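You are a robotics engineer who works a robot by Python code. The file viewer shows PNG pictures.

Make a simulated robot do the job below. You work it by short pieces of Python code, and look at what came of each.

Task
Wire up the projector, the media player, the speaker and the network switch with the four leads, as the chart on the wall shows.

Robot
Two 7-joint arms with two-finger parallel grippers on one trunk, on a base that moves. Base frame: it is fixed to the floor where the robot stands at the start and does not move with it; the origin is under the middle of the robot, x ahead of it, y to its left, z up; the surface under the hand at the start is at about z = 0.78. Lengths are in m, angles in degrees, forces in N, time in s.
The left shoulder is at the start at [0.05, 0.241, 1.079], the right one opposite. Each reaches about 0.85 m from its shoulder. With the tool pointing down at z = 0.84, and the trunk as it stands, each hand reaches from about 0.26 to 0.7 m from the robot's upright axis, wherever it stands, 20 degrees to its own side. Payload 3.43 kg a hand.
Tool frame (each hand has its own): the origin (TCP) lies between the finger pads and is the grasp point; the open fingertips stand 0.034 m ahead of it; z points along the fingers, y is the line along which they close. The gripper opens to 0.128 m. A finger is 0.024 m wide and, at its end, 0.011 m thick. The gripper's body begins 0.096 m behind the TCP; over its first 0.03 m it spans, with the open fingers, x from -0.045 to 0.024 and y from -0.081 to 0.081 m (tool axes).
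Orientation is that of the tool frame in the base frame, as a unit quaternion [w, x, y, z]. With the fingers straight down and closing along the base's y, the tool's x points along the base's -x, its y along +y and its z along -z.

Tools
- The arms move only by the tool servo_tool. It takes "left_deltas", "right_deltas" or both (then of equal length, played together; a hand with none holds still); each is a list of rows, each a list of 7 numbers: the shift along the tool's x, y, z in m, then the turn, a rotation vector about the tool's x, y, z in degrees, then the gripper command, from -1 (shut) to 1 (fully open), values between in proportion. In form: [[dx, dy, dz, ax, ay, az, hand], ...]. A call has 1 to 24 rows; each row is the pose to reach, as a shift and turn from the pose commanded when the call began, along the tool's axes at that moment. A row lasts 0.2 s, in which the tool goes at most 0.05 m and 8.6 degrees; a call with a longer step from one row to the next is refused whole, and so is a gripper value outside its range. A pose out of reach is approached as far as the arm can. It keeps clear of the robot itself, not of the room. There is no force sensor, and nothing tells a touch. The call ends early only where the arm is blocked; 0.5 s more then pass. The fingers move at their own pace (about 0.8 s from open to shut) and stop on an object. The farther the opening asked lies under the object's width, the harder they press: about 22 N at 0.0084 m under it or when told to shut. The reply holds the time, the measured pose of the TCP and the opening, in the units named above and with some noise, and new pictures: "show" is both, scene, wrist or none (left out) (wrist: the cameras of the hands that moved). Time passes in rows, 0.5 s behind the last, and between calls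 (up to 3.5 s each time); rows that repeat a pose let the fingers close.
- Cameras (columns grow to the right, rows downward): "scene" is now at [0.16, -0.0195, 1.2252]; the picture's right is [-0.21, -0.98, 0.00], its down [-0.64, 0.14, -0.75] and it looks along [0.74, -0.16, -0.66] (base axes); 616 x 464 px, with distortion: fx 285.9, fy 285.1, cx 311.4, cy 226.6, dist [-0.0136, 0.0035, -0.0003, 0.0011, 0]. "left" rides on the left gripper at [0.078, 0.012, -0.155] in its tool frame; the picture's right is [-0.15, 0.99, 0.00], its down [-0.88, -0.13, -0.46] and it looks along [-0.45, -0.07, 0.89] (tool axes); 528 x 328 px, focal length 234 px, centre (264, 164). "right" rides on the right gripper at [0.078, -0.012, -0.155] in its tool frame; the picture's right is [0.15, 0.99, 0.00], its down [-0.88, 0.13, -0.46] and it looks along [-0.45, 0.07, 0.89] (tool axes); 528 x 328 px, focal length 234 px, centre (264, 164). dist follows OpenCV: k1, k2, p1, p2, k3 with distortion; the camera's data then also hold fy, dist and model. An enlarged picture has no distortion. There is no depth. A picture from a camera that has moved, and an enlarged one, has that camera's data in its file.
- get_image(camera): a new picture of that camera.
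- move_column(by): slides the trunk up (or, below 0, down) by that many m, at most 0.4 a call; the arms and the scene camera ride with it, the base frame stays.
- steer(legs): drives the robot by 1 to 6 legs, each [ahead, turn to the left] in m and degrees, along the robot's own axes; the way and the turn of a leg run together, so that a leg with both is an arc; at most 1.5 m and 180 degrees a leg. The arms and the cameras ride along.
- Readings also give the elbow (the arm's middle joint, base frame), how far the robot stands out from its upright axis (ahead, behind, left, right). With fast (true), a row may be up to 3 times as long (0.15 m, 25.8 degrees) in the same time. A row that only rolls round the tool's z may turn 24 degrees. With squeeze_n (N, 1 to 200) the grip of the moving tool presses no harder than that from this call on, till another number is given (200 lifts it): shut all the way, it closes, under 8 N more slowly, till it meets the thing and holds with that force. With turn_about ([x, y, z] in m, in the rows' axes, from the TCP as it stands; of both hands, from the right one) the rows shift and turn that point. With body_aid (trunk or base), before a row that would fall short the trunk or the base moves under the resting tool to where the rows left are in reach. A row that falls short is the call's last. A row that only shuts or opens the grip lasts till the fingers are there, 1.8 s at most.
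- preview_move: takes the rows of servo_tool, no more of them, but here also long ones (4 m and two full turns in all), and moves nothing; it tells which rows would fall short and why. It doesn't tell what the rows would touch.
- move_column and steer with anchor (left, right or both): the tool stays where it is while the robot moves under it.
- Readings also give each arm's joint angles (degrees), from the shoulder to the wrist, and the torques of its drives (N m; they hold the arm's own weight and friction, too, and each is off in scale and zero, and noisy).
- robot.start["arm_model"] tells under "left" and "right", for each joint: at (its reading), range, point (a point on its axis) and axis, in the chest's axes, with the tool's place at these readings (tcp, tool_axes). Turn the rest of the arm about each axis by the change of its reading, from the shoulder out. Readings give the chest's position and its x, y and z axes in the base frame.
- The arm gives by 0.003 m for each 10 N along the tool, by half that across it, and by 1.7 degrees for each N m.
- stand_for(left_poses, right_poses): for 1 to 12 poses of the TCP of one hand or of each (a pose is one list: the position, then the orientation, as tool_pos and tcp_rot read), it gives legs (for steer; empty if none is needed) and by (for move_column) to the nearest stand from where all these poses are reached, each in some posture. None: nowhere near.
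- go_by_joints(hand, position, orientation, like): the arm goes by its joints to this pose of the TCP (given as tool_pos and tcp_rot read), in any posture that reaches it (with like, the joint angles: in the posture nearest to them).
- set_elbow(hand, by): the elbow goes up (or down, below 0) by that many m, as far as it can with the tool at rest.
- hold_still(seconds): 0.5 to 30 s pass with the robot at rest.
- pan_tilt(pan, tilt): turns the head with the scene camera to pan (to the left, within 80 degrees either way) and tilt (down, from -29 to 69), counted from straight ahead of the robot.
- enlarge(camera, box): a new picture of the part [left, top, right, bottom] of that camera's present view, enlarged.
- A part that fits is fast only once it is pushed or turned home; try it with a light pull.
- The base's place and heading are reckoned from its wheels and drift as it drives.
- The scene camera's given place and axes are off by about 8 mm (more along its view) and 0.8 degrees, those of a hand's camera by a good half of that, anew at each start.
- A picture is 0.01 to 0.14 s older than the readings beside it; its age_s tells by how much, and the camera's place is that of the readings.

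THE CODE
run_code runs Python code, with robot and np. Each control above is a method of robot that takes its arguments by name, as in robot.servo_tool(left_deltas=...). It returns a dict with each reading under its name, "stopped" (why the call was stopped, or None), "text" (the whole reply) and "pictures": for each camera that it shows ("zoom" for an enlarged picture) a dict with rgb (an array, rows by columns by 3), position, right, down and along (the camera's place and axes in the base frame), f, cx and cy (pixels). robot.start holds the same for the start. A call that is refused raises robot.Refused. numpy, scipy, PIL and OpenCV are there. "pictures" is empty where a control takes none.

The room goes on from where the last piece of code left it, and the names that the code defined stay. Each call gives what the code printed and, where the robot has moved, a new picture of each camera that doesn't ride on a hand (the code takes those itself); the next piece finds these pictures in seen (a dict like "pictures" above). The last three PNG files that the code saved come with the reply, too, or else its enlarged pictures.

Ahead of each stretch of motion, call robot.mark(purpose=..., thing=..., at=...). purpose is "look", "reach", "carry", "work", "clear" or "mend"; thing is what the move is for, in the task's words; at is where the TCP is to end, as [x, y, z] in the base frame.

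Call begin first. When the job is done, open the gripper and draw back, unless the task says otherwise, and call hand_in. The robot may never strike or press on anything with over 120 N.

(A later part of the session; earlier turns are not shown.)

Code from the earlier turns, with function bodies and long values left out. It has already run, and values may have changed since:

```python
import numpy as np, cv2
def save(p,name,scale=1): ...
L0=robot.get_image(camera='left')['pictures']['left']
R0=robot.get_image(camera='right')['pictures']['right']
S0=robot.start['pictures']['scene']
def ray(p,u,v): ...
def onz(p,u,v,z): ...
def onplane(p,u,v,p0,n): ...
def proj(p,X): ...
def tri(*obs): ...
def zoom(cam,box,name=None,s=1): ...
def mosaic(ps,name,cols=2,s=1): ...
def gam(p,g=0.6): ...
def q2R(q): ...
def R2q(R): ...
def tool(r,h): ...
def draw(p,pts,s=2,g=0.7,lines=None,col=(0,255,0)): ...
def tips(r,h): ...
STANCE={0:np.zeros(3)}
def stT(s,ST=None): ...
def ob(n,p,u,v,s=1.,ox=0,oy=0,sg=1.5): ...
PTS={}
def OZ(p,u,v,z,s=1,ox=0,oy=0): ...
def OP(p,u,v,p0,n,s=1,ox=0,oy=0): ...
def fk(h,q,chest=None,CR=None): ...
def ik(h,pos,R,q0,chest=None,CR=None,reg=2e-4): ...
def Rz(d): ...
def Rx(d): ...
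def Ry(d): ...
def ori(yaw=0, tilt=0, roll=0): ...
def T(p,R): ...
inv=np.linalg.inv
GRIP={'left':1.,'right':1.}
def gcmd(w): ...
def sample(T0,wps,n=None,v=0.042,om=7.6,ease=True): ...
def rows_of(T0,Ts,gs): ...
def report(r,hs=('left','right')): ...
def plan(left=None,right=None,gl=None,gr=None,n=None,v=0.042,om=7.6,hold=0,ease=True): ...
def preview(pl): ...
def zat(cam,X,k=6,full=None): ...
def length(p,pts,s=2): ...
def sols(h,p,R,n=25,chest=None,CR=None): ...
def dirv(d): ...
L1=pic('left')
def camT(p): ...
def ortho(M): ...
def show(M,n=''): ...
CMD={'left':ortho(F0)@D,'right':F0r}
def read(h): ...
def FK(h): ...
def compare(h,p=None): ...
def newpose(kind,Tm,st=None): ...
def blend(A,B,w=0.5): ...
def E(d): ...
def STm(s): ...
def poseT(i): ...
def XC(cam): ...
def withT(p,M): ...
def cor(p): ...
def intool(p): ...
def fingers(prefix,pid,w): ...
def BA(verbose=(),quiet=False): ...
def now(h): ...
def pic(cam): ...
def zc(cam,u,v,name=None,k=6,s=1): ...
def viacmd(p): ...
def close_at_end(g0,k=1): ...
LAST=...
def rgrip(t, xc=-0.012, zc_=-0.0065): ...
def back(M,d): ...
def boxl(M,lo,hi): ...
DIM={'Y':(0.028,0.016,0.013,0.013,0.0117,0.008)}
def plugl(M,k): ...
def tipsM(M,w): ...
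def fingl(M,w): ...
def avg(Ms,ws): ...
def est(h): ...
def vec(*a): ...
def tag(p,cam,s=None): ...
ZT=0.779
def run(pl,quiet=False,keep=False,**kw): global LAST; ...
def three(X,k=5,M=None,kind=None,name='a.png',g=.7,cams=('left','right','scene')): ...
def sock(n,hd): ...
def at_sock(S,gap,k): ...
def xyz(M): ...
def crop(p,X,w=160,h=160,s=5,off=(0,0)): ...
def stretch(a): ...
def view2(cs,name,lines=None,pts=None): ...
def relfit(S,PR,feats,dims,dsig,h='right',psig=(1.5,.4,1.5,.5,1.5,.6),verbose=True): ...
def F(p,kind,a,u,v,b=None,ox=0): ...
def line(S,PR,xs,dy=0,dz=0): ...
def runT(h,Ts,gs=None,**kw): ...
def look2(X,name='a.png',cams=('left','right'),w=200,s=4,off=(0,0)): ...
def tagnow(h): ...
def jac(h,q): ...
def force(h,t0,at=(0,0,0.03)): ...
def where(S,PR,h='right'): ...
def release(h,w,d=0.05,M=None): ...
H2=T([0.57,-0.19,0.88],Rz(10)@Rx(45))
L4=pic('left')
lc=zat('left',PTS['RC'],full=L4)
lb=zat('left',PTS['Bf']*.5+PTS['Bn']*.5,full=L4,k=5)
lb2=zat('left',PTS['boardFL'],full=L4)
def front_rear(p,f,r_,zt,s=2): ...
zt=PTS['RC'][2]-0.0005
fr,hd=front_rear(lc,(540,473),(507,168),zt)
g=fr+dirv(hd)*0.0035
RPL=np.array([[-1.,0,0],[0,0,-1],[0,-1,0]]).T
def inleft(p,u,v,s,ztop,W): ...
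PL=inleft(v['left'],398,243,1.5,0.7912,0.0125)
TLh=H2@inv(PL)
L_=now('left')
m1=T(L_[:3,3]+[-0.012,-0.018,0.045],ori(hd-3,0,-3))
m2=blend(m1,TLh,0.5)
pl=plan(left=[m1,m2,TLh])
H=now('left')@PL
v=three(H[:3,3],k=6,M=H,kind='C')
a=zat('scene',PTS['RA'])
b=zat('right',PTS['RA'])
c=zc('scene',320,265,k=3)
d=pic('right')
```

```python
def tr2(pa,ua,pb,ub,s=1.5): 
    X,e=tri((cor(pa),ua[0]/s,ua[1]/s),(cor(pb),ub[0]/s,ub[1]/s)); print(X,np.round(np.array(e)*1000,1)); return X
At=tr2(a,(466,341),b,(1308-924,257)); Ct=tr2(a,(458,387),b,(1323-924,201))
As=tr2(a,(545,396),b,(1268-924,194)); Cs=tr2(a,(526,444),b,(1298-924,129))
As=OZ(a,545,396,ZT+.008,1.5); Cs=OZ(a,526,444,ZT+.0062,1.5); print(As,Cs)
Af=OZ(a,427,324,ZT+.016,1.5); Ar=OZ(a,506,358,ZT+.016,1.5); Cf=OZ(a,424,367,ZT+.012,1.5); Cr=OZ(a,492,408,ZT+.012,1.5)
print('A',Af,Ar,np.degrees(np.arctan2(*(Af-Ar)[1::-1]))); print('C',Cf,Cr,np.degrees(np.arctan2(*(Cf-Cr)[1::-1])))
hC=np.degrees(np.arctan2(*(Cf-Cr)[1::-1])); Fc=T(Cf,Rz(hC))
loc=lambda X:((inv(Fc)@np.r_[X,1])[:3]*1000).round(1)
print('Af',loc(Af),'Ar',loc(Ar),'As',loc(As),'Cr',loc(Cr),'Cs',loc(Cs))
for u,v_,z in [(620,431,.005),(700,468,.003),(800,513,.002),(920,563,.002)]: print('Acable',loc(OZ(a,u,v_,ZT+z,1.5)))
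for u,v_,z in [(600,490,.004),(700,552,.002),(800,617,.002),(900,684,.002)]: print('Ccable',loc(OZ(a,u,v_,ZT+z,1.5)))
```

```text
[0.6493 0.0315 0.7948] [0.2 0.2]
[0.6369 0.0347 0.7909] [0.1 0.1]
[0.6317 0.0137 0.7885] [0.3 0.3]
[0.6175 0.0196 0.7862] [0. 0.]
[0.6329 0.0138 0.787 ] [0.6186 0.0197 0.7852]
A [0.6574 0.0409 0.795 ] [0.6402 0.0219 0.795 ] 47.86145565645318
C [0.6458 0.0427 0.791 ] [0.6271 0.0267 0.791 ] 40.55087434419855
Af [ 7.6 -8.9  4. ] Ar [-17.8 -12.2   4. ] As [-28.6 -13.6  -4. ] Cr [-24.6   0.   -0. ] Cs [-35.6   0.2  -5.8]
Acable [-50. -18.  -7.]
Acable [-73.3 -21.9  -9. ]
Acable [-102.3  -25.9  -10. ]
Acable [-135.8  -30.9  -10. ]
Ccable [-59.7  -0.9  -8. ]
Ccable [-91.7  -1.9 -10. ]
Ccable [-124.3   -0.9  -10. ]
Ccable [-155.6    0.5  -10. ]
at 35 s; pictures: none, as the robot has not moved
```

```python
for z in (0.3,0.42,0.55): print(z,'L1',[OZ(L1,u,v_,z,2).round(3) for u,v_ in [(853,270),(875,236),(985,358),(945,55),(1050,98)]],'R0',[OZ(R0,u,v_,z,2).round(3) for u,v_ in [(805,55),(880,65),(715,38),(645,28)]])
for z in (0.15,0.3,0.45): print('shelf',z,OZ(R0,400,123,z,2),OZ(S0,1045,778,0,2),OZ(S0,800,790,z,2),OZ(S0,1160,665,z,2))
print('body',[onplane(intool(L0),u/2,v_/2,[0.024,0,0],[1,0,0]) for u,v_ in [(162,490),(897,407),(72,588),(1000,497)]])
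print(LAST['stands out'],LAST['left_elbow'],LAST['right_elbow'],LAST['robot x, y, heading'])
def reachtest(base,hd_,items):
    ch=np.array([base[0],base[1],1.079]); CR=Rz(hd_)
    for nm,h,M in items:
        q,e=ik(h,M[:3,3],M[:3,:3],np.array([88,25,-87,70,-75,70,-80.]) if h=='left' else np.array([87,35,-85,70,90,-75,10.]),ch,CR); print(nm,h,q.round(0),round(e,1),'elbow',fk(h,q,ch,CR)[2][3].round(2))
def pre(p,hd_,t): return T(p,Rz(hd_))@rgrip(t)
H3=T([0.56,-0.26,0.88],Rz(0)@Rx(45))
items=[('C','left',T([0.672,0.065,0.815],ori(41))),('Yn','left',T([0.482,0.02,0.815],ori(101))),('B','left',T([0.485,0.172,0.815],ori(65))),('H','left',H3@inv(PL)),('H','right',H3@rgrip(10)),
('LAN','right',pre([0.708,-0.289,0.828],3.5,10)),('V2','right',pre([0.722,-0.53,0.828],3.5,0)),('USB','right',pre([0.727,-0.585,0.828],3.5,0)),('SOUND','right',pre([0.733,-0.69,0.828],3.5,0)),('AUX','right',pre([0.47,-0.675,0.828],22,25))]
reachtest((0.07,-0.28),0,items)
reachtest((0.07,-0.28),-50,[('G','left',T([0.819,0.095,0.815],ori(94)))])
```

```text
0.3 L1 [array([-0.02,  0.19,  0.3 ]), array([-0.034,  0.132,  0.3  ]), array([-0.319,  0.343,  0.3  ]), array([-0.032, -0.115,  0.3  ]), array([-0.201, -0.072,  0.3  ])] R0 [array([0.184, 0.118, 0.3  ]), array([0.18 , 0.252, 0.3  ]), array([ 0.182, -0.044,  0.3  ]), array([ 0.185, -0.165,  0.3  ])]
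0.42 L1 [array([0.07, 0.15, 0.42]), array([0.059, 0.102, 0.42 ]), array([-0.179,  0.278,  0.42 ]), array([ 0.061, -0.104,  0.42 ]), array([-0.081, -0.068,  0.42 ])] R0 [array([0.199, 0.059, 0.42 ]), array([0.196, 0.177, 0.42 ]), array([ 0.198, -0.082,  0.42 ]), array([ 0.2  , -0.188,  0.42 ])]
0.55 L1 [array([0.168, 0.107, 0.55 ]), array([0.159, 0.069, 0.55 ]), array([-0.028,  0.207,  0.55 ]), array([ 0.16 , -0.093,  0.55 ]), array([ 0.05 , -0.064,  0.55 ])] R0 [array([ 0.216, -0.004,  0.55 ]), array([0.213, 0.094, 0.55 ]), array([ 0.215, -0.123,  0.55 ]), array([ 0.217, -0.212,  0.55 ])]
shelf 0.15 [ 0.4078 -0.6104  0.15  ] [ 0.4188 -0.8886  0.    ] [ 0.4571 -0.3617  0.15  ] [ 0.5207 -1.1579  0.15  ]
shelf 0.3 [ 0.3936 -0.5731  0.3   ] [ 0.4188 -0.8886  0.    ] [ 0.4157 -0.3133  0.3   ] [ 0.4705 -0.9988  0.3   ]
shelf 0.45 [ 0.3794 -0.5358  0.45  ] [ 0.4188 -0.8886  0.    ] [ 0.3743 -0.2649  0.45  ] [ 0.4203 -0.8398  0.45  ]
body [array([ 0.024 , -0.0616, -0.0972]), array([ 0.024 ,  0.0622, -0.0973]), array([ 0.024 , -0.0617, -0.1153]), array([ 0.024 ,  0.0621, -0.1156])]
[0.603, 0.28, 0.301, 0.579] [0.3617, 0.2358, 1.057] [0.1903, -0.5139, 1.0414] [0.0003, -0.0, -0.3]
C left [  91.   37.  -98.   54.  -85.   84. -122.] 0.0 elbow [0.38 0.13 1.08]
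Yn left [ 90.  65. -95. 114. -92.  85. -30.] 0.0 elbow [0.27 0.23 1.08]
B left [ 88.  79. -93. 100. -91.  85. -94.] 0.0 elbow [0.2  0.26 1.08]
H left [  77.   41.  -74.   94.  -70.   64. -134.] 0.0 elbow [0.36 0.15 1.03]
H right [ 77.  41. -77. 111.  89. -52.  70.] 0.0 elbow [ 0.36 -0.71  1.03]
LAN right [ 91.   2. -91.  52.  84. -83.  47.] 0.0 elbow [ 0.43 -0.51  1.08]
V2 right [ 91.  23. -89.  45.  90. -91.  19.] 0.0 elbow [ 0.41 -0.63  1.08]
USB right [ 91.  26. -89.  40.  90. -91.  10.] 0.0 elbow [ 0.41 -0.64  1.08]
SOUND right [ 91.  20. -88.   8.  88. -91. -16.] 1.2 elbow [ 0.42 -0.61  1.09]
AUX right [ 86. 105. -90. 128.  88. -61.   1.] 0.0 elbow [ 0.06 -0.83  1.08]
G left [ 82.  93. -92.  36. -81.  84. -94.] 0.0 elbow [0.53 0.04 1.08]
at 35 s; pictures: none, as the robot has not moved
```

```python
robot.mark(purpose='mend',thing='red lead, small plug (new stand to reach it)',at=[0.57,0.04,1.07])
TLt=T([0.50,0.32,0.99],ori(41)); TRt=T([0.44,-0.09,0.995],ori(0,15,45))
m=blend(now('left'),TLt,0.35); m[2,3]=0.975
mr=blend(now('right'),TRt,0.4); mr[1,3]=-0.225
pl=plan(left=[m,TLt],right=[mr,TRt],gl=gcmd(0.017)); preview(pl); run(pl)
r=robot.move_column(by=0.08); LAST=r; print(r['text'])
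```

```text
14 rows: every row is in reach
t 38.0 rows 14 stopped None
  left [0.4998, 0.3203, 0.9932] w 0.017 q [113.3, 50.5, -97.4, 83.8, -76.2, 102.3, -105.2] tq [13.95, -1.87, 7.51, -1.36, 0.06, 0.12, 0.04]
  read-cmd(tool) [-0.0459  0.3576 -3.2   ] [-0.0803  0.2147 -0.1121]
  fk-cmd(tool)   [-0.2086  0.8577 -1.7409] [-0.1072  0.2081  0.0298]
  right [0.4402, -0.0883, 0.9971] w 0.0301 q [83.7, 58.2, -66.7, 120.2, 102.4, -60.6, 67.5] tq [11.62, 0.15, 7.66, -0.47, 0.11, 0.8, -0.09]
  read-cmd(tool) [-0.2664  2.687  -0.2214] [-0.1975  0.3046 -0.2186]
  fk-cmd(tool)   [-0.4304  0.5661 -0.4658] [-0.0599  0.2213 -0.2102]
time_s: 39.5
left_tool_pos: [0.4985, 0.3199, 1.0712]
left_tcp_rot: [-0.001, -0.351, 0.936, 0.001]
left_grip_width: 0.017
left_joint angles: [113.0, 50.5, -97.2, 84.0, -76.5, 102.2, -105.0]
left_joint torques: [14.21, -2.1, 7.87, -1.52, 0.21, 0.13, -0.05]
left_elbow: [0.2489, 0.4672, 1.2421]
right_tool_pos: [0.4389, -0.0886, 1.0766]
right_tcp_rot: [0.119, 0.047, 0.916, 0.381]
right_grip_width: 0.0301
right_joint angles: [84.1, 58.4, -67.5, 120.3, 102.5, -60.0, 67.3]
right_joint torques: [11.84, 0.06, 7.95, -0.34, 0.17, 0.64, 0.0]
right_elbow: [0.2288, -0.4988, 1.1508]
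trunk travel left (down, up): [-0.33, 0.071]
robot x, y, heading: [0.0003, -0.0, -0.3]
stands out: [0.561, 0.28, 0.532, 0.563]
chest position: [0.0008, 0.0001, 1.1607]
chest axes: [[1.0, 0.0, -0.0003], [0.0, 1.0, 0.0], [0.0003, 0.0, 1.0]]
head pan, tilt: [-12.0, 43.1]
at 40 s; pictures: scene
```

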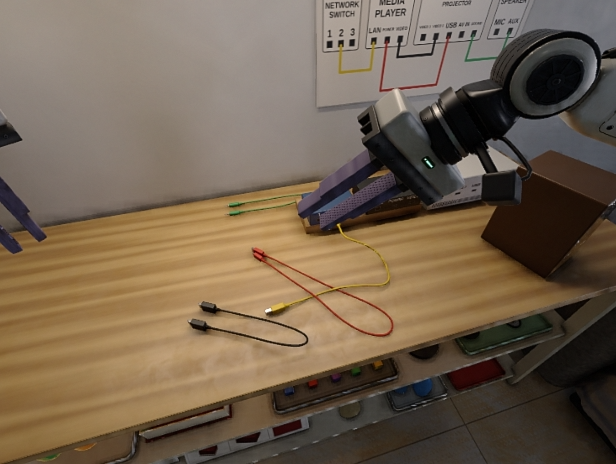

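```python
r=robot.steer(legs=[[0,-76],[0.289,0],[0,76]]); LAST=r; print(r['text'])
cur_stance=1; STANCE[1]=np.zeros(3)
for h in ('left','right'): CMD[h]=avg([FK(h),read(h)],[.75,.25]); compare(h)
S5=pic('scene'); L5=pic('left'); R5=pic('right')
save(draw(cor(S5),[PTS[k] for k in ('sw1','sw3','LAN','POWER','V1','V2','Yn','Bf','Bn','boardFL')],2,g=.9),'a.png'); mosaic([L5,R5],'b.png',s=1.6)
```

```text
time_s: 48.2
left_tool_pos: [0.5531, 0.05, 1.0718]
left_tcp_rot: [-0.001, -0.367, 0.93, -0.001]
left_grip_width: 0.017
left_joint angles: [112.9, 50.6, -97.0, 84.2, -76.5, 102.1, -105.0]
left_joint torques: [13.22, -1.64, 7.61, -1.5, 0.1, 0.11, 0.05]
left_elbow: [0.2965, 0.1898, 1.2373]
right_tool_pos: [0.5096, -0.361, 1.0774]
right_tcp_rot: [0.112, 0.034, 0.916, 0.383]
right_grip_width: 0.0301
right_joint angles: [84.1, 58.3, -67.3, 120.2, 102.5, -60.2, 67.8]
right_joint torques: [11.72, 0.9, 7.75, -0.11, 0.12, 0.8, -0.04]
right_elbow: [0.3148, -0.7738, 1.1463]
trunk travel left (down, up): [-0.331, 0.07]
robot x, y, heading: [0.068, -0.2895, 2.3]
stands out: [0.56, 0.28, 0.532, 0.563]
chest position: [0.0664, -0.2889, 1.1612]
chest axes: [[0.9993, 0.0379, 0.0001], [-0.0379, 0.9993, 0.0002], [-0.0001, -0.0002, 1.0]]
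head pan, tilt: [-12.0, 43.1]
  read-cmd(tool) [-0.1978  0.2007  1.0331] [ 0.0157  0.0682 -0.0399]
  fk-cmd(tool)   [ 0.0659 -0.0669 -0.3444] [-0.0052 -0.0227  0.0133]
  read-cmd(tool) [ 0.1162 -0.1664  0.8433] [-0.0231 -0.0744  0.0417]
  fk-cmd(tool)   [-0.0387  0.0555 -0.2811] [ 0.0077  0.0248 -0.0139]
at 48 s; pictures: scene, a.png, b.png
```

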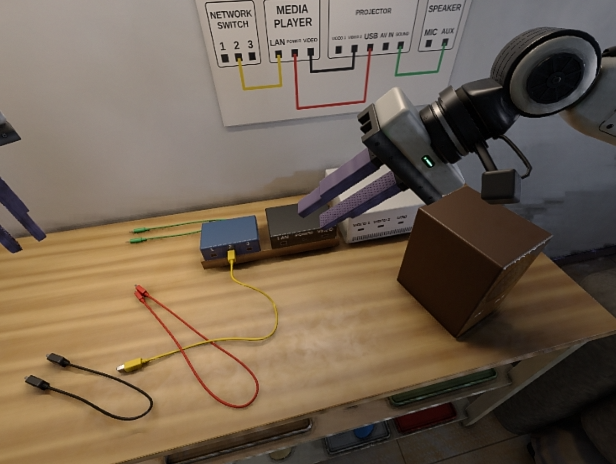

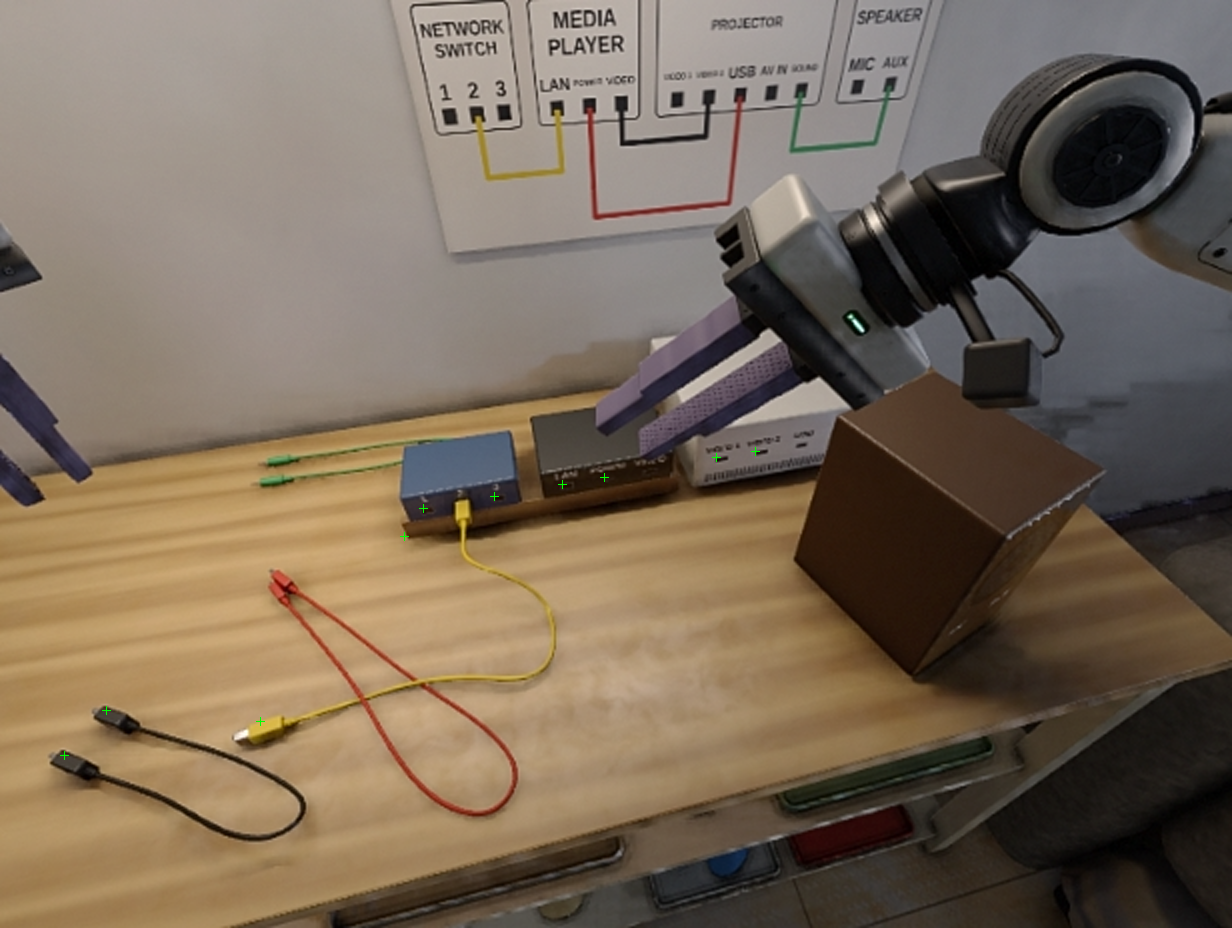

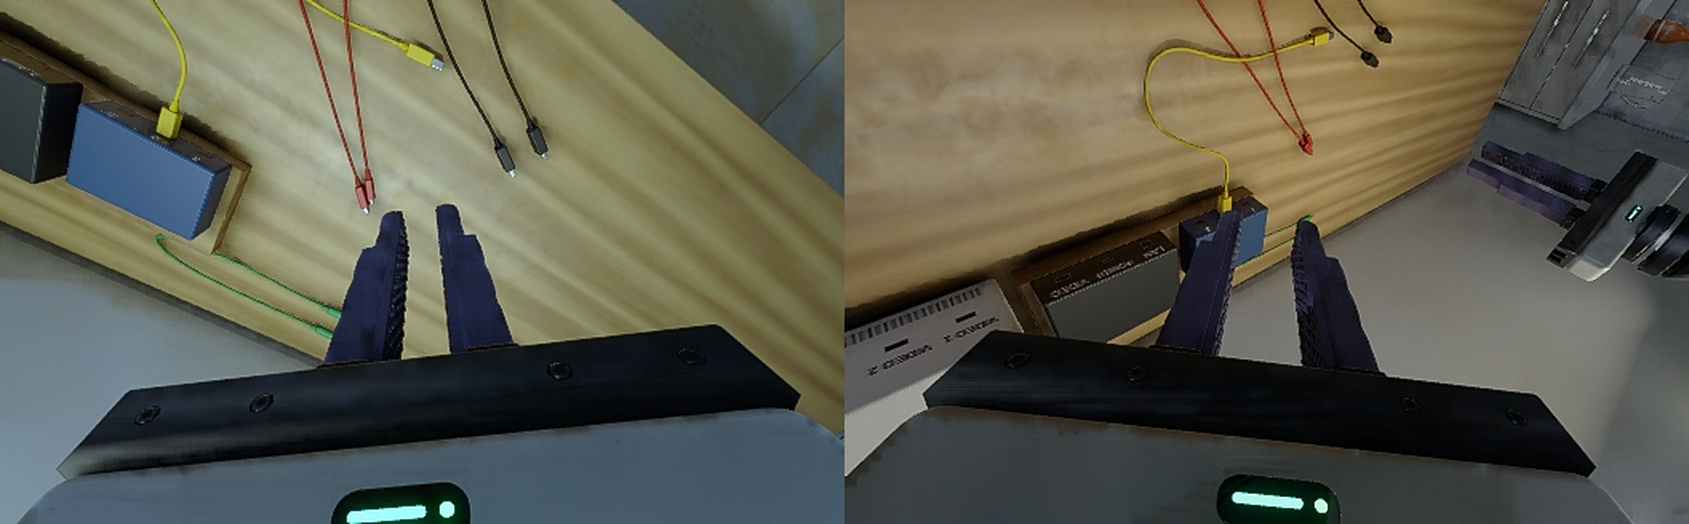

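```python
A1=zc('scene',240,248); A2=zc('scene',315,238); A3=zc('scene',380,228); A4=zc('scene',48,370)
mosaic([draw(cor(p),None,1.25,g=.6) for p in (A1,A2,A3,A4)],'a.png')
B1=zc('right',165,168,k=5); B2=zc('right',55,208,k=5); B3=zc('left',327,94); B4=zc('left',229,119)
mosaic([draw(cor(p),None,1.5,g=.6) for p in (B1,B2,B3,B4)],'b.png')
A5=zc('scene',490,300,k=5); save(gam(A5,.5),'c.png',1.5)
```

```text
at 48 s; pictures: a.png, b.png, c.png
```

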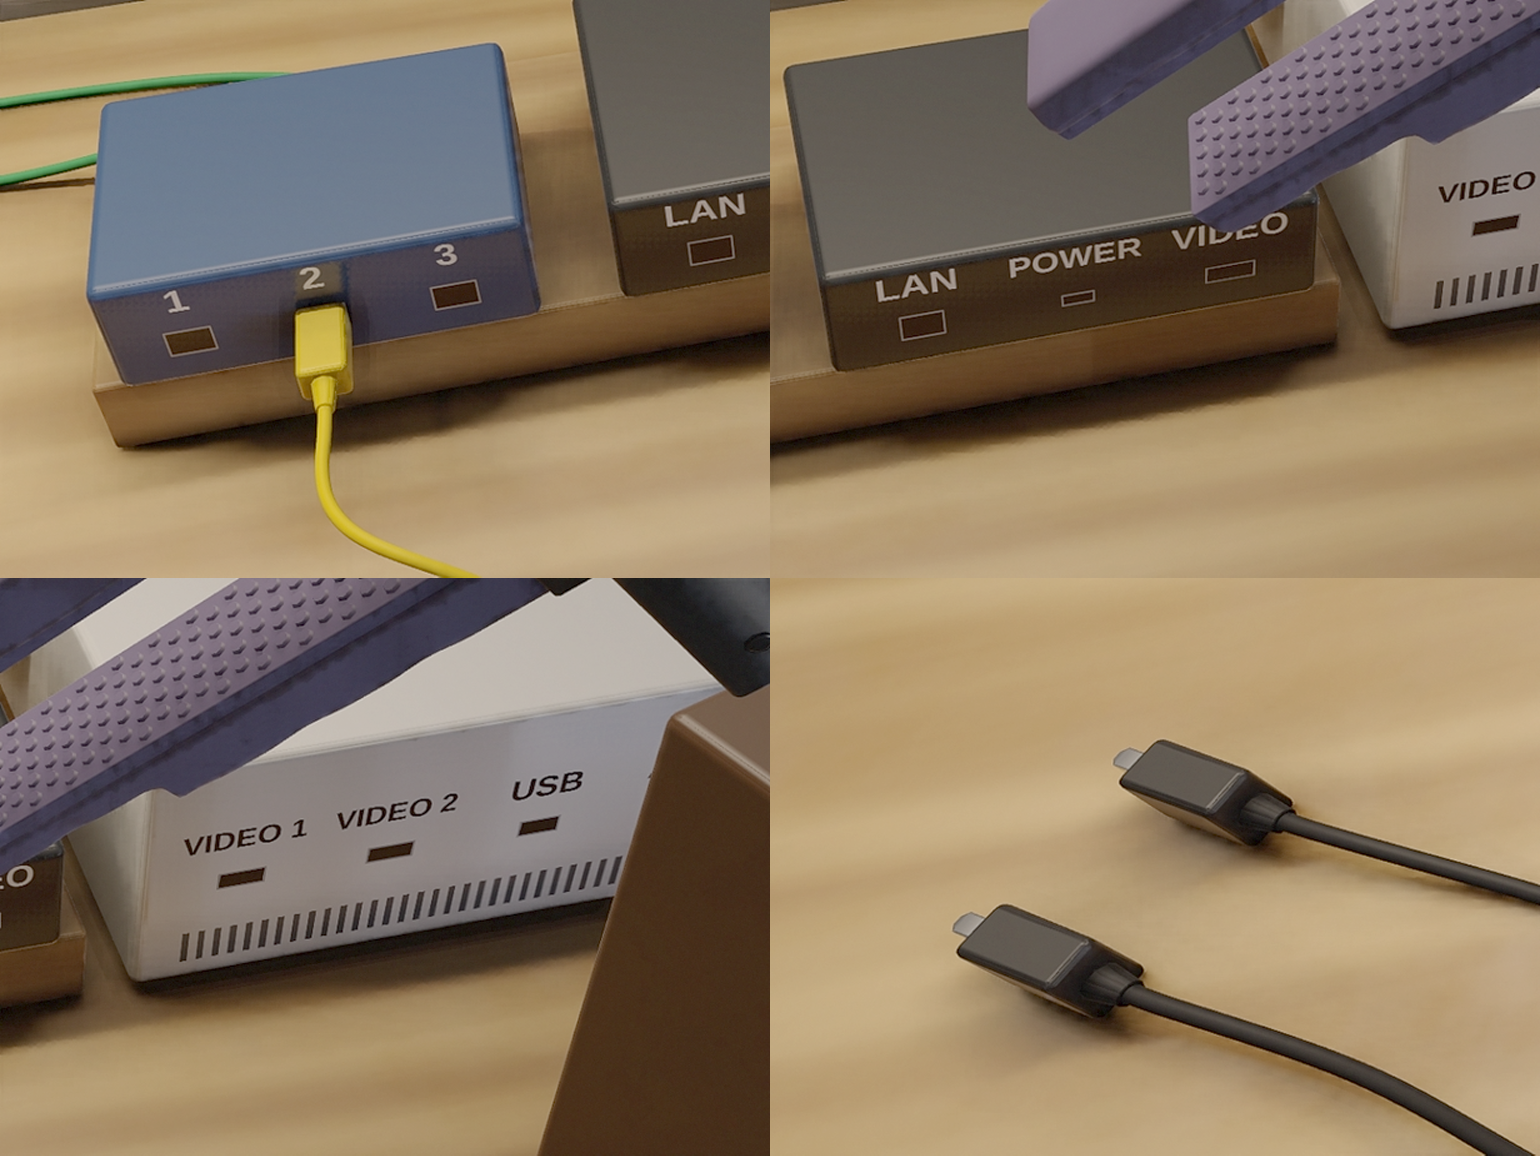

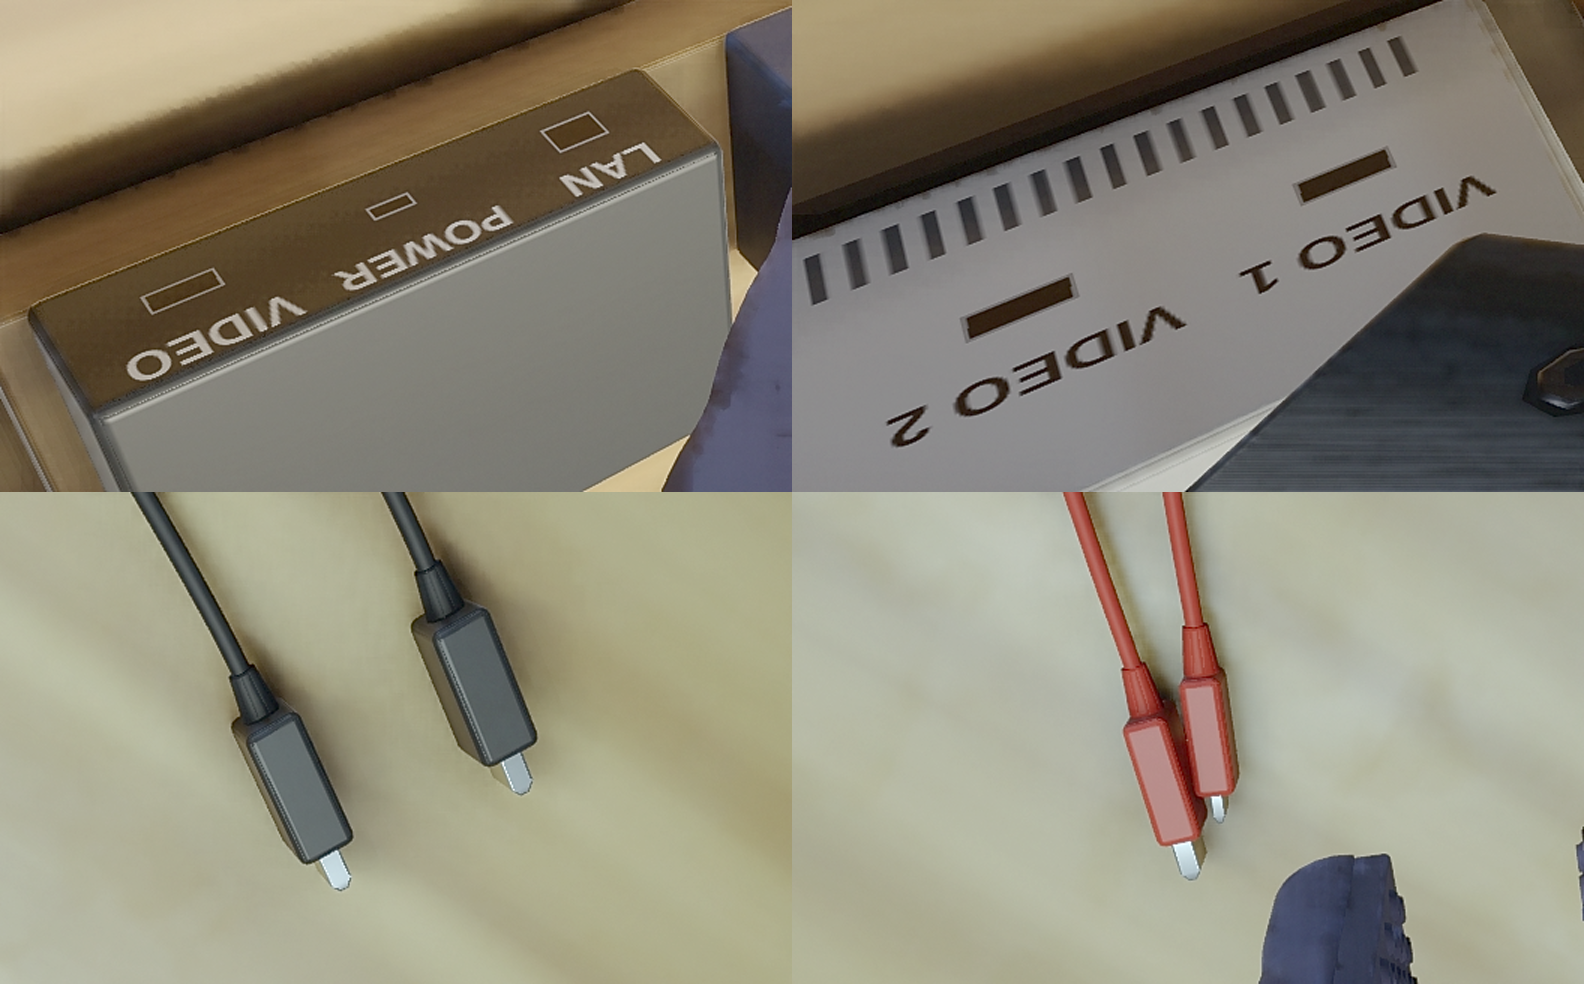

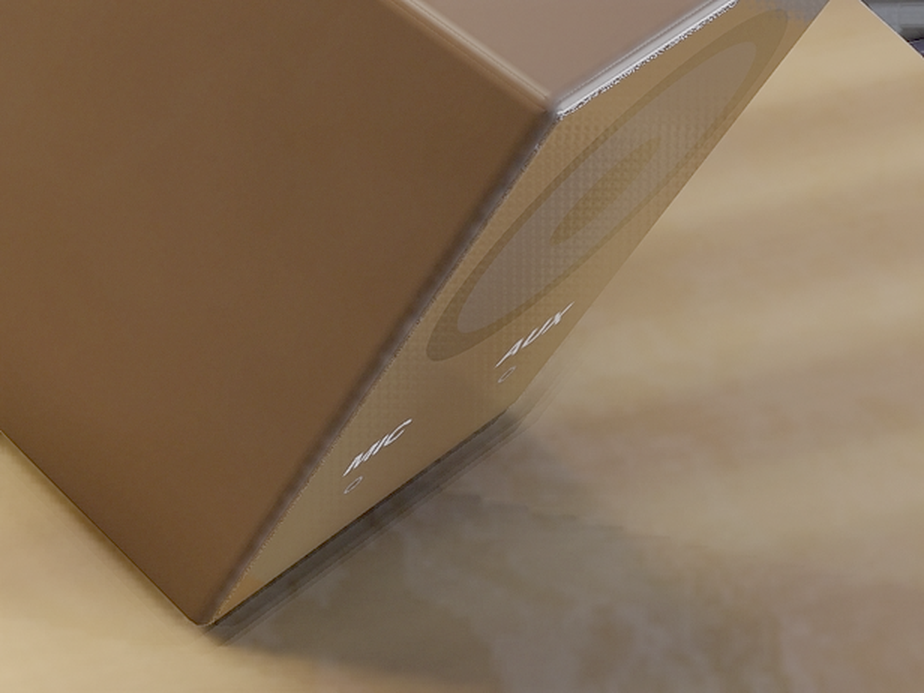

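```python
ob('sw1',A1,190.5,341.5,1.25); ob('sw3',A1,455.5,295.5,1.25); ob('LAN',A1,711,252,1.25)
ob('POWER',A2,1077.5,298,1.25,770); ob('VIDEO',A2,1230,271,1.25,770)
ob('V1',A3,241.5,878.5,1.25,0,578); ob('V2',A3,390,852,1.25,0,578); ob('USB',A3,538.5,826,1.25,0,578)
ob('Bf',A4,1184,775,1.25,770,578); ob('Bn',A4,1025,945,1.25,770,578)
ob('LAN',B1,574.5,132.5,1.5); ob('POWER',B1,391.5,207,1.5); ob('VIDEO',B1,182.5,292,1.5); ob('V1',B2,1344,176,1.5,792); ob('V2',B2,1020,307,1.5,792)
ob('Bf',B3,299,788,1.5,0,492); ob('Bn',B3,486,687,1.5,0,492)
ob('A2',B4,1162,780,1.5,792,492); ob('C2',B4,1208,737,1.5,792,492); ob('A2',a,466,341,1.5); ob('C2',a,458,387,1.5); ob('A2',b,1308,257,1.5,924); ob('C2',b,1323,201,1.5,924)
for k in ('VIDEO',): PTS.pop(k)
STANCE[1]=np.array([0.005,0.005,0.0])
BA(['sw1','sw2','sw3','LAN','POWER','VIDEO','V1','V2','USB','Bf','Bn','A2','C2'])
c=cor(B4); g_=lambda u,v_,z:onz(c,(u-792)/1.5,(v_-492)/1.5,z)
Cf=g_(1214,795,PTS['C2'][2]); Cr=g_(1202,680,PTS['C2'][2]); hC=np.degrees(np.arctan2(*(Cf-Cr)[1::-1])); Fc=T(Cf,Rz(hC)); print(Cf,hC)
for nm,u,v_,z in [('Ctip',1219,823,-.002),('Afront',1179,844,.004),('Atip',1191,879,.002),('Arear',1146,718,.004)]: print(nm,loc(g_(u,v_,PTS['C2'][2]+z)))
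```

```text
scene [-6.235  -1.916  -4.2779] [ 0.379  -1.2874  0.2947]
left [-1.3564  2.0913 -1.8224] [-0.1743  0.2766 -0.1512]
right [ 2.5623 -0.0865 -8.7401] [ 0.1879 -0.6414  0.0007]
st 1 [ 0.0058  0.0074 -0.0018]
Bn [0.4786 0.159  0.8005] [0.4 0.5 0.7] l1.0 r0.9 s1.3 s1.3 r0.5 l0.3 s0.5 l0.4
Bf [0.5144 0.1415 0.8007] [0.4 0.5 0.7] l1.8 r0.8 s1.4 s0.7 r0.7 l1.0 s0.4 l0.8
sw1 [ 0.6911 -0.1299  0.8275] [0.6 0.4 0.6] s0.5 l0.5 s0.4 s0.6 r0.2 l0.2 s0.6
sw2 [ 0.6936 -0.1697  0.8274] [0.6 0.5 0.6] s0.6 l1.2 s0.5 s0.3 r0.2 l0.7
sw3 [ 0.6962 -0.2096  0.8275] [0.6 0.5 0.6] s0.5 s0.7 s0.5 r0.2 l0.8 s0.1
V1 [ 0.7136 -0.479   0.8274] [1.2 0.9 1.2] s0.2 s1.7 l0.6 s0.2 s0.5 r0.5
V2 [ 0.7169 -0.5308  0.827 ] [1.4 1.  1.4] s0.1 l0.7 s0.5 s0.6 r0.4
USB [ 0.7201 -0.5838  0.8273] [2.  1.7 2. ] l0.5 s0.3
LAN [ 0.7015 -0.2892  0.8273] [0.8 0.5 0.7] r0.1 s0.3 s1.1 l0.9 s1.1 r1.3
POWER [ 0.705  -0.339   0.8271] [0.9 0.6 0.8] l0.8 s0.5 s0.5 s0.3 r1.1
VIDEO [ 0.7079 -0.3891  0.8276] [1.1 0.7 1.1] s0.2 s0.2 s0.0 r0.1
A2 [0.6484 0.0306 0.795 ] [0.8 0.6 1. ] l0.5 s0.6 r0.4
C2 [0.6361 0.0339 0.791 ] [0.7 0.6 1. ] l0.5 s0.4 r0.4
[0.6462 0.0416 0.791 ] 36.91015683246174
Ctip [ 7.   0.2 -2. ]
Afront [ 9.4 -8.1  4. ]
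Atip [18.2 -6.7  2. ]
Arear [-18.6 -12.    4. ]
at 48 s; pictures: none, as the robot has not moved
```

```python
def cpose(X,Y,z): 
    p=(Fc@[X,Y,0,1])[:3]; return T([p[0],p[1],z],ori(hC))
H3=T([0.56,-0.25,0.89],Rz(0)@Rx(45))
Wr=back(H3@rgrip(10,-0.013,-0.009),0.05)
robot.mark(purpose='mend',thing='red lead, small plug',at=xyz(cpose(0.001,0,0.8145)))
pl=plan(left=[cpose(0.02,0.012,0.92),cpose(0.037,0.007,0.845)],right=[Wr],gl=gcmd(0.017),gr=gcmd(0.028)); preview(pl); run(pl)
print(LAST['right_elbow'])
L6=pic('left'); lc=zat('left',Cf,full=L6); save(draw(cor(lc),[PTS['C2'],PTS['A2'],Cf],2),'a.png')
```

```text
8 rows: every row is in reach
t 50.2 rows 8 stopped None
  left [0.6659, 0.0625, 0.8437] w 0.017 q [85.8, 32.1, -99.8, 47.8, -84.5, 78.7, -129.5] tq [17.71, 1.97, 5.86, -0.33, 0.07, -0.04, 0.02]
  read-cmd(tool) [ 0.2656 -0.7444  1.3   ] [ 0.0364 -0.1086 -0.1812]
  fk-cmd(tool)   [-0.9577  2.1266  3.2862] [ 0.0058  0.0061 -0.2173]
  right [0.5159, -0.3066, 0.9388] w 0.0277 q [71.4, 48.7, -78.3, 115.7, 86.0, -48.0, 69.0] tq [12.74, 0.98, 7.99, 1.94, 0.08, 0.71, 0.0]
  read-cmd(tool) [-0.225  -0.9402  1.7519] [0.291  0.1613 0.2285]
  fk-cmd(tool)   [-0.741  -0.0574  3.1277] [ 0.2539 -0.0588  0.1895]
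[0.344, -0.7395, 1.0891]
at 50 s; pictures: scene, a.png
```

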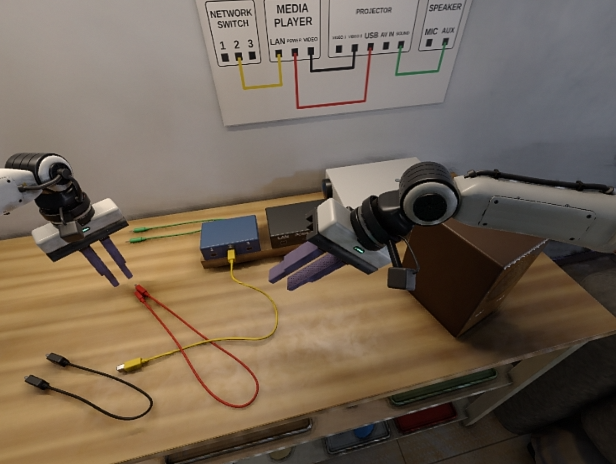

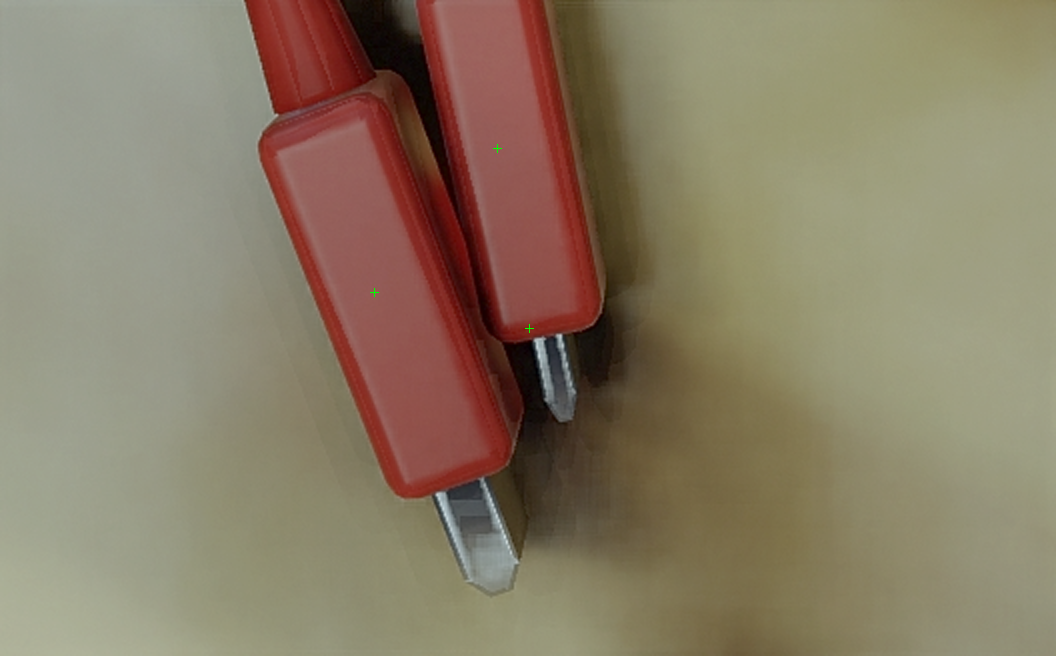

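```python
sf=zat('scene',(now('left')@[0,0,0.05,1])[:3])
save(draw(cor(sf),tipsM(now('left'),0.017)+[PTS['C2'],PTS['A2']],2.2,g=.6),'a.png')
print(now('left')[:3,3],FK('left')[:3,3],read('left')[:3,3],LAST['chest position'],LAST['chest axes'])
```

```text
[0.6713 0.0707 0.8428] [0.6651 0.0655 0.8417] [0.6659 0.0625 0.8437] [0.0668, -0.2874, 1.158] [[0.9993, 0.0382, 0.0], [-0.0382, 0.9993, 0.0], [0.0, 0.0, 1.0]]
at 50 s; pictures: a.png
```

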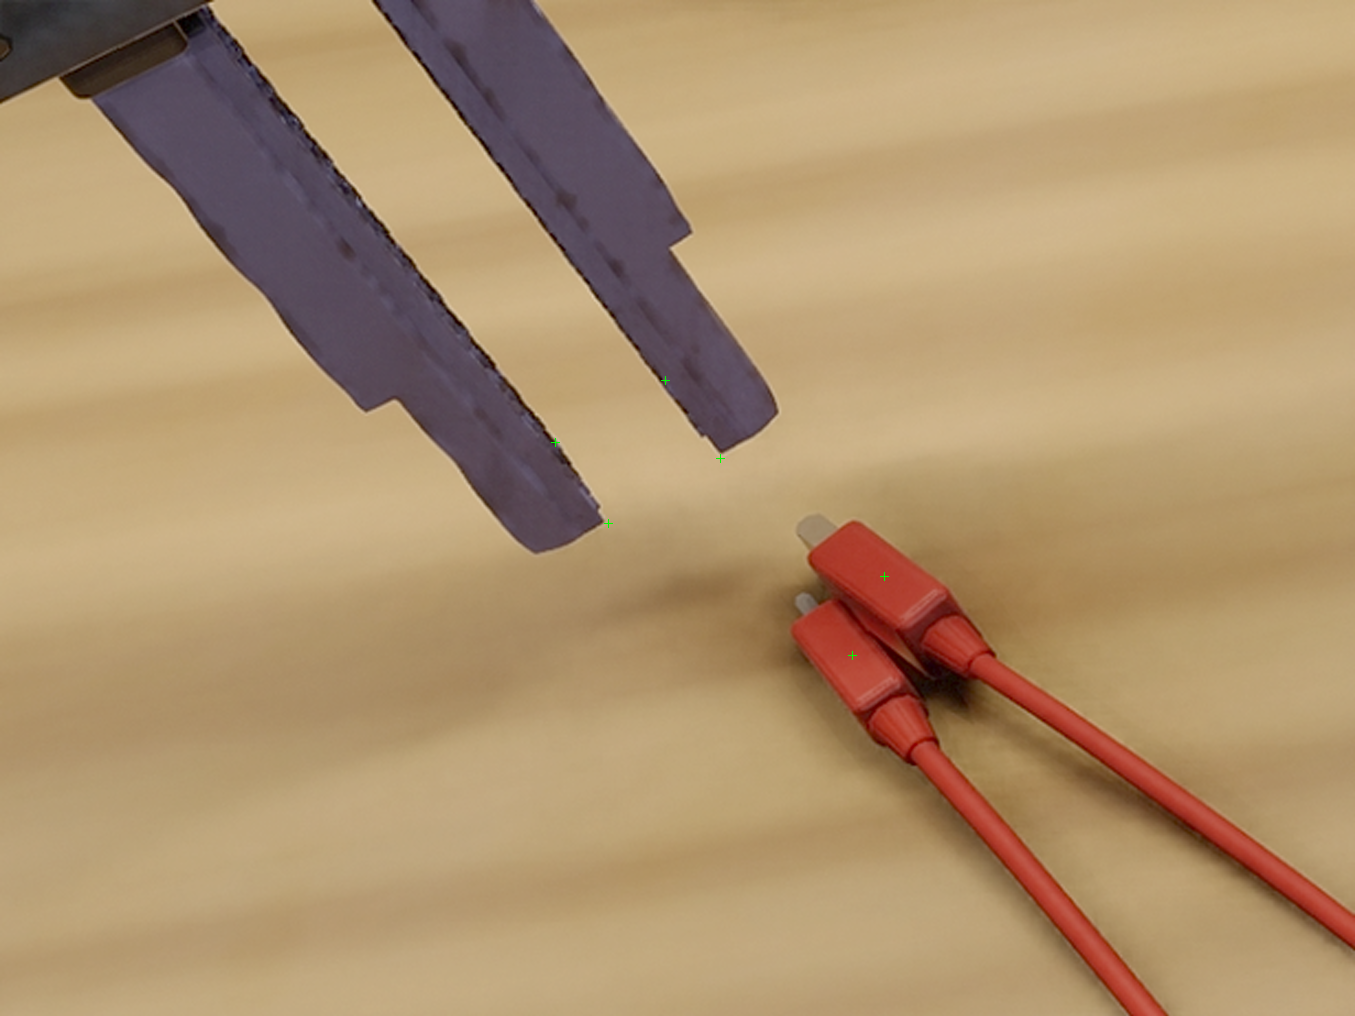

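```python
fingers('ud',lc['pid'],0.017); ob('ud2',sf,604,521,2.2); ob('ud0',sf,722,452,2.2)
ob('A2',lc,384,294,2); ob('A2',sf,880,570,2.2); ob('C2',sf,847,652,2.2); ob('C2f',lc,552,333,2); ob('C2f',sf,815,613,2.2); ob('C2f',B4,1214,795,1.5,792,492)
BA(['A2','C2','C2f','ud0','ud2'])
Dm=now('left')@inv(poseT(lc['pid'])); show(Dm); print(poseT(lc['pid'])[:3,3],now('left')[:3,3])
CMD['left']=inv(STm(1))@poseT(lc['pid'])
c=cor(lc); zt=PTS['C2f'][2]
e1=onz(c,478/2,290/2,zt)-onz(c,419/2,5/2,zt); e2=onz(c,590/2,300/2,zt)-onz(c,540/2,5/2,zt); hC=np.degrees(np.arctan2(*(e1+e2)[1::-1])); Cf=PTS['C2f'].copy(); Fc=T(Cf,Rz(hC)); print(hC)
print('A tip',loc(onz(c,492/2,595/2,zt+.002)),'C tip',loc(onz(c,565/2,420/2,zt-.002)))
zg=ZT+0.034+0.0018
Ts=[cpose(0.037,0.007,0.83),cpose(0.036,0.007,zg+0.002),cpose(0.032,0.0068,zg),cpose(0.026,0.0055,zg),cpose(0.02,0.0035,zg),cpose(0.014,0.0012,zg),cpose(0.007,0.0003,zg),cpose(0.001,0,zg)]
runT('left',Ts)
v=three(Cf,cams=('left','scene'))
```

```text
scene [-6.1455 -1.9996 -4.2703] [ 0.3622 -1.303   0.2844]
left [-1.5974  2.0231 -1.7799] [-0.1937  0.3353 -0.1652]
right [ 2.5124 -0.0454 -8.7294] [ 0.199  -0.6288  0.0017]
st 1 [ 0.0058  0.007  -0.0017]
A2 [0.6485 0.0307 0.7951] [0.6 0.5 0.8] l0.8 s0.7 r0.3 l0.1 s1.3
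C2 [0.6361 0.0341 0.7911] [0.7 0.6 0.8] l0.6 s0.3 r0.5 s0.1
ud2 [0.6564 0.0701 0.8088] [0.6 0.6 0.5] s1.6
ud0 [0.6674 0.0555 0.8088] [0.6 0.5 0.5] s0.7
C2f [0.6462 0.0426 0.7898] [0.6 0.5 1.2] l0.9 s0.1 l2.2
 [-0.2028  0.4676 -0.0303] [ 0.0071  0.0032 -0.0067]
[0.6715 0.07   0.8428] [0.6713 0.0703 0.8428]
38.22816563817003
A tip [18.1 -7.9  2. ] C tip [ 6.9 -0.3 -2. ]
t 52.2 rows 8 stopped None
  left [0.6408, 0.0393, 0.8167] w 0.017 q [84.5, 35.2, -102.4, 59.2, -86.0, 74.1, -119.9] tq [16.38, 1.59, 6.56, -0.55, 0.2, 0.04, 0.08]
  read-cmd(tool) [-0.9854  1.7342 -1.9   ] [ 0.0376 -0.1083 -0.1003]
  fk-cmd(tool)   [-0.5976  0.6881 -1.6349] [ 0.1206 -0.2453 -0.0037]
at 52 s; pictures: scene, a.png
```

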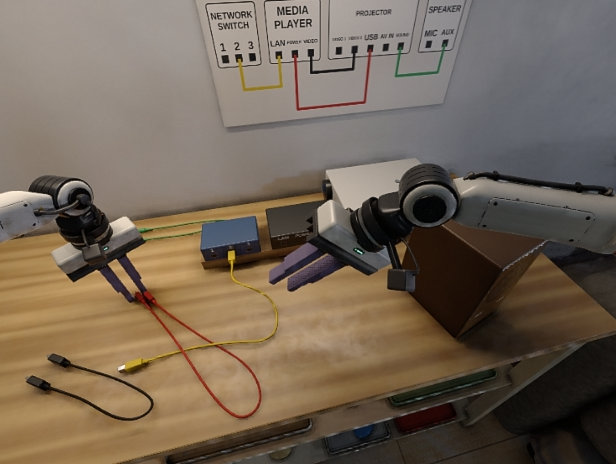

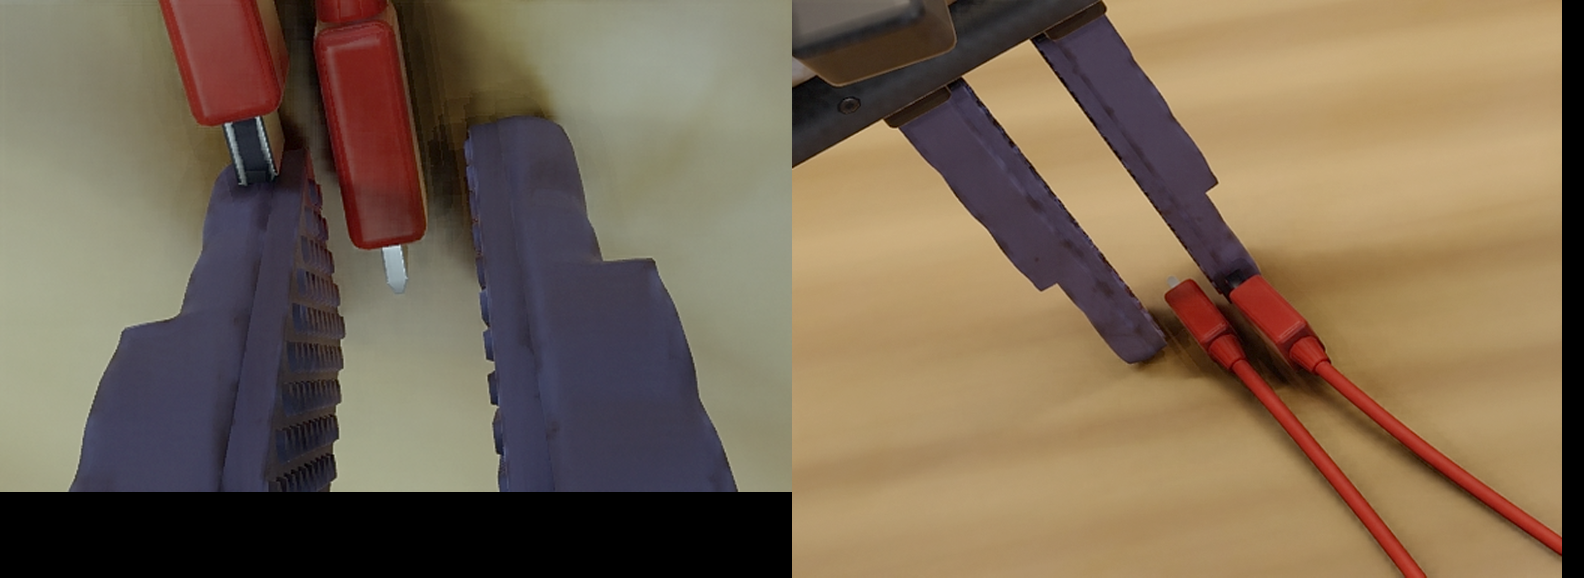

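```python
PLt=inleft(v['left'],390,246,1.5,0.791,0.0125); print(now('left')[:3,3])
G=now('left')@T([PLt[0,3]-0.001,-0.0005,0.002],np.eye(3))
robot.mark(purpose='mend',thing='red lead, small plug',at=xyz(G))
runT('left',[G,G],[GRIP['left'],-1.])
v0=zat('left',(now('left')@[0.005,0,0.027,1])[:3]); zg=now('left')[2,3]; print('force',LAST['left_joint torques'])
L_=now('left')
robot.mark(purpose='carry',thing='red lead, small plug (pass to right hand)',at=xyz(H3@inv(PL)))
m1=T(L_[:3,3]+[-0.008,-0.006,0.05],ori(hC-2,0,-2))
run(plan(left=[m1],v=0.02))
v1=zat('left',(now('left')@[0.005,0,0.027,1])[:3]); v2=zat('scene',(now('left')@[0.005,0,0.027,1])[:3])
mosaic([draw(cor(p),None,1.5,g=.6) for p in (v0,v1,v2)],'a.png')
```

```text
front top edge in tool [ 0.0022 -0.0013  0.0252]
[0.647  0.0442 0.8162]
t 53.2 rows 2 stopped None
  left [0.6406, 0.0372, 0.8143] w 0.0079 q [84.3, 35.0, -102.4, 59.1, -86.0, 73.9, -119.9] tq [16.9, 1.21, 6.43, -0.73, 0.16, 0.1, -0.01]
  read-cmd(tool) [-0.1962 -0.0458 -0.1413] [-0.0424  0.0605 -0.078 ]
  fk-cmd(tool)   [-0.2639 -0.989  -0.4299] [ 0.1051 -0.0298  0.1217]
force [16.9, 1.21, 6.43, -0.73, 0.16, 0.1, -0.01]
t 54.5 rows 4 stopped None
  left [0.6325, 0.0306, 0.8646] w 0.0078 q [89.1, 39.0, -100.7, 66.6, -85.1, 78.2, -118.6] tq [16.64, 0.68, 7.23, -0.41, 0.21, 0.09, -0.06]
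  read-cmd(tool) [ 0.4568  0.144  -0.1595] [-0.5126  0.248   0.0703]
  fk-cmd(tool)   [1.092  0.1732 0.3286] [-0.4821  0.3205 -0.164 ]
at 54 s; pictures: scene, a.png
```

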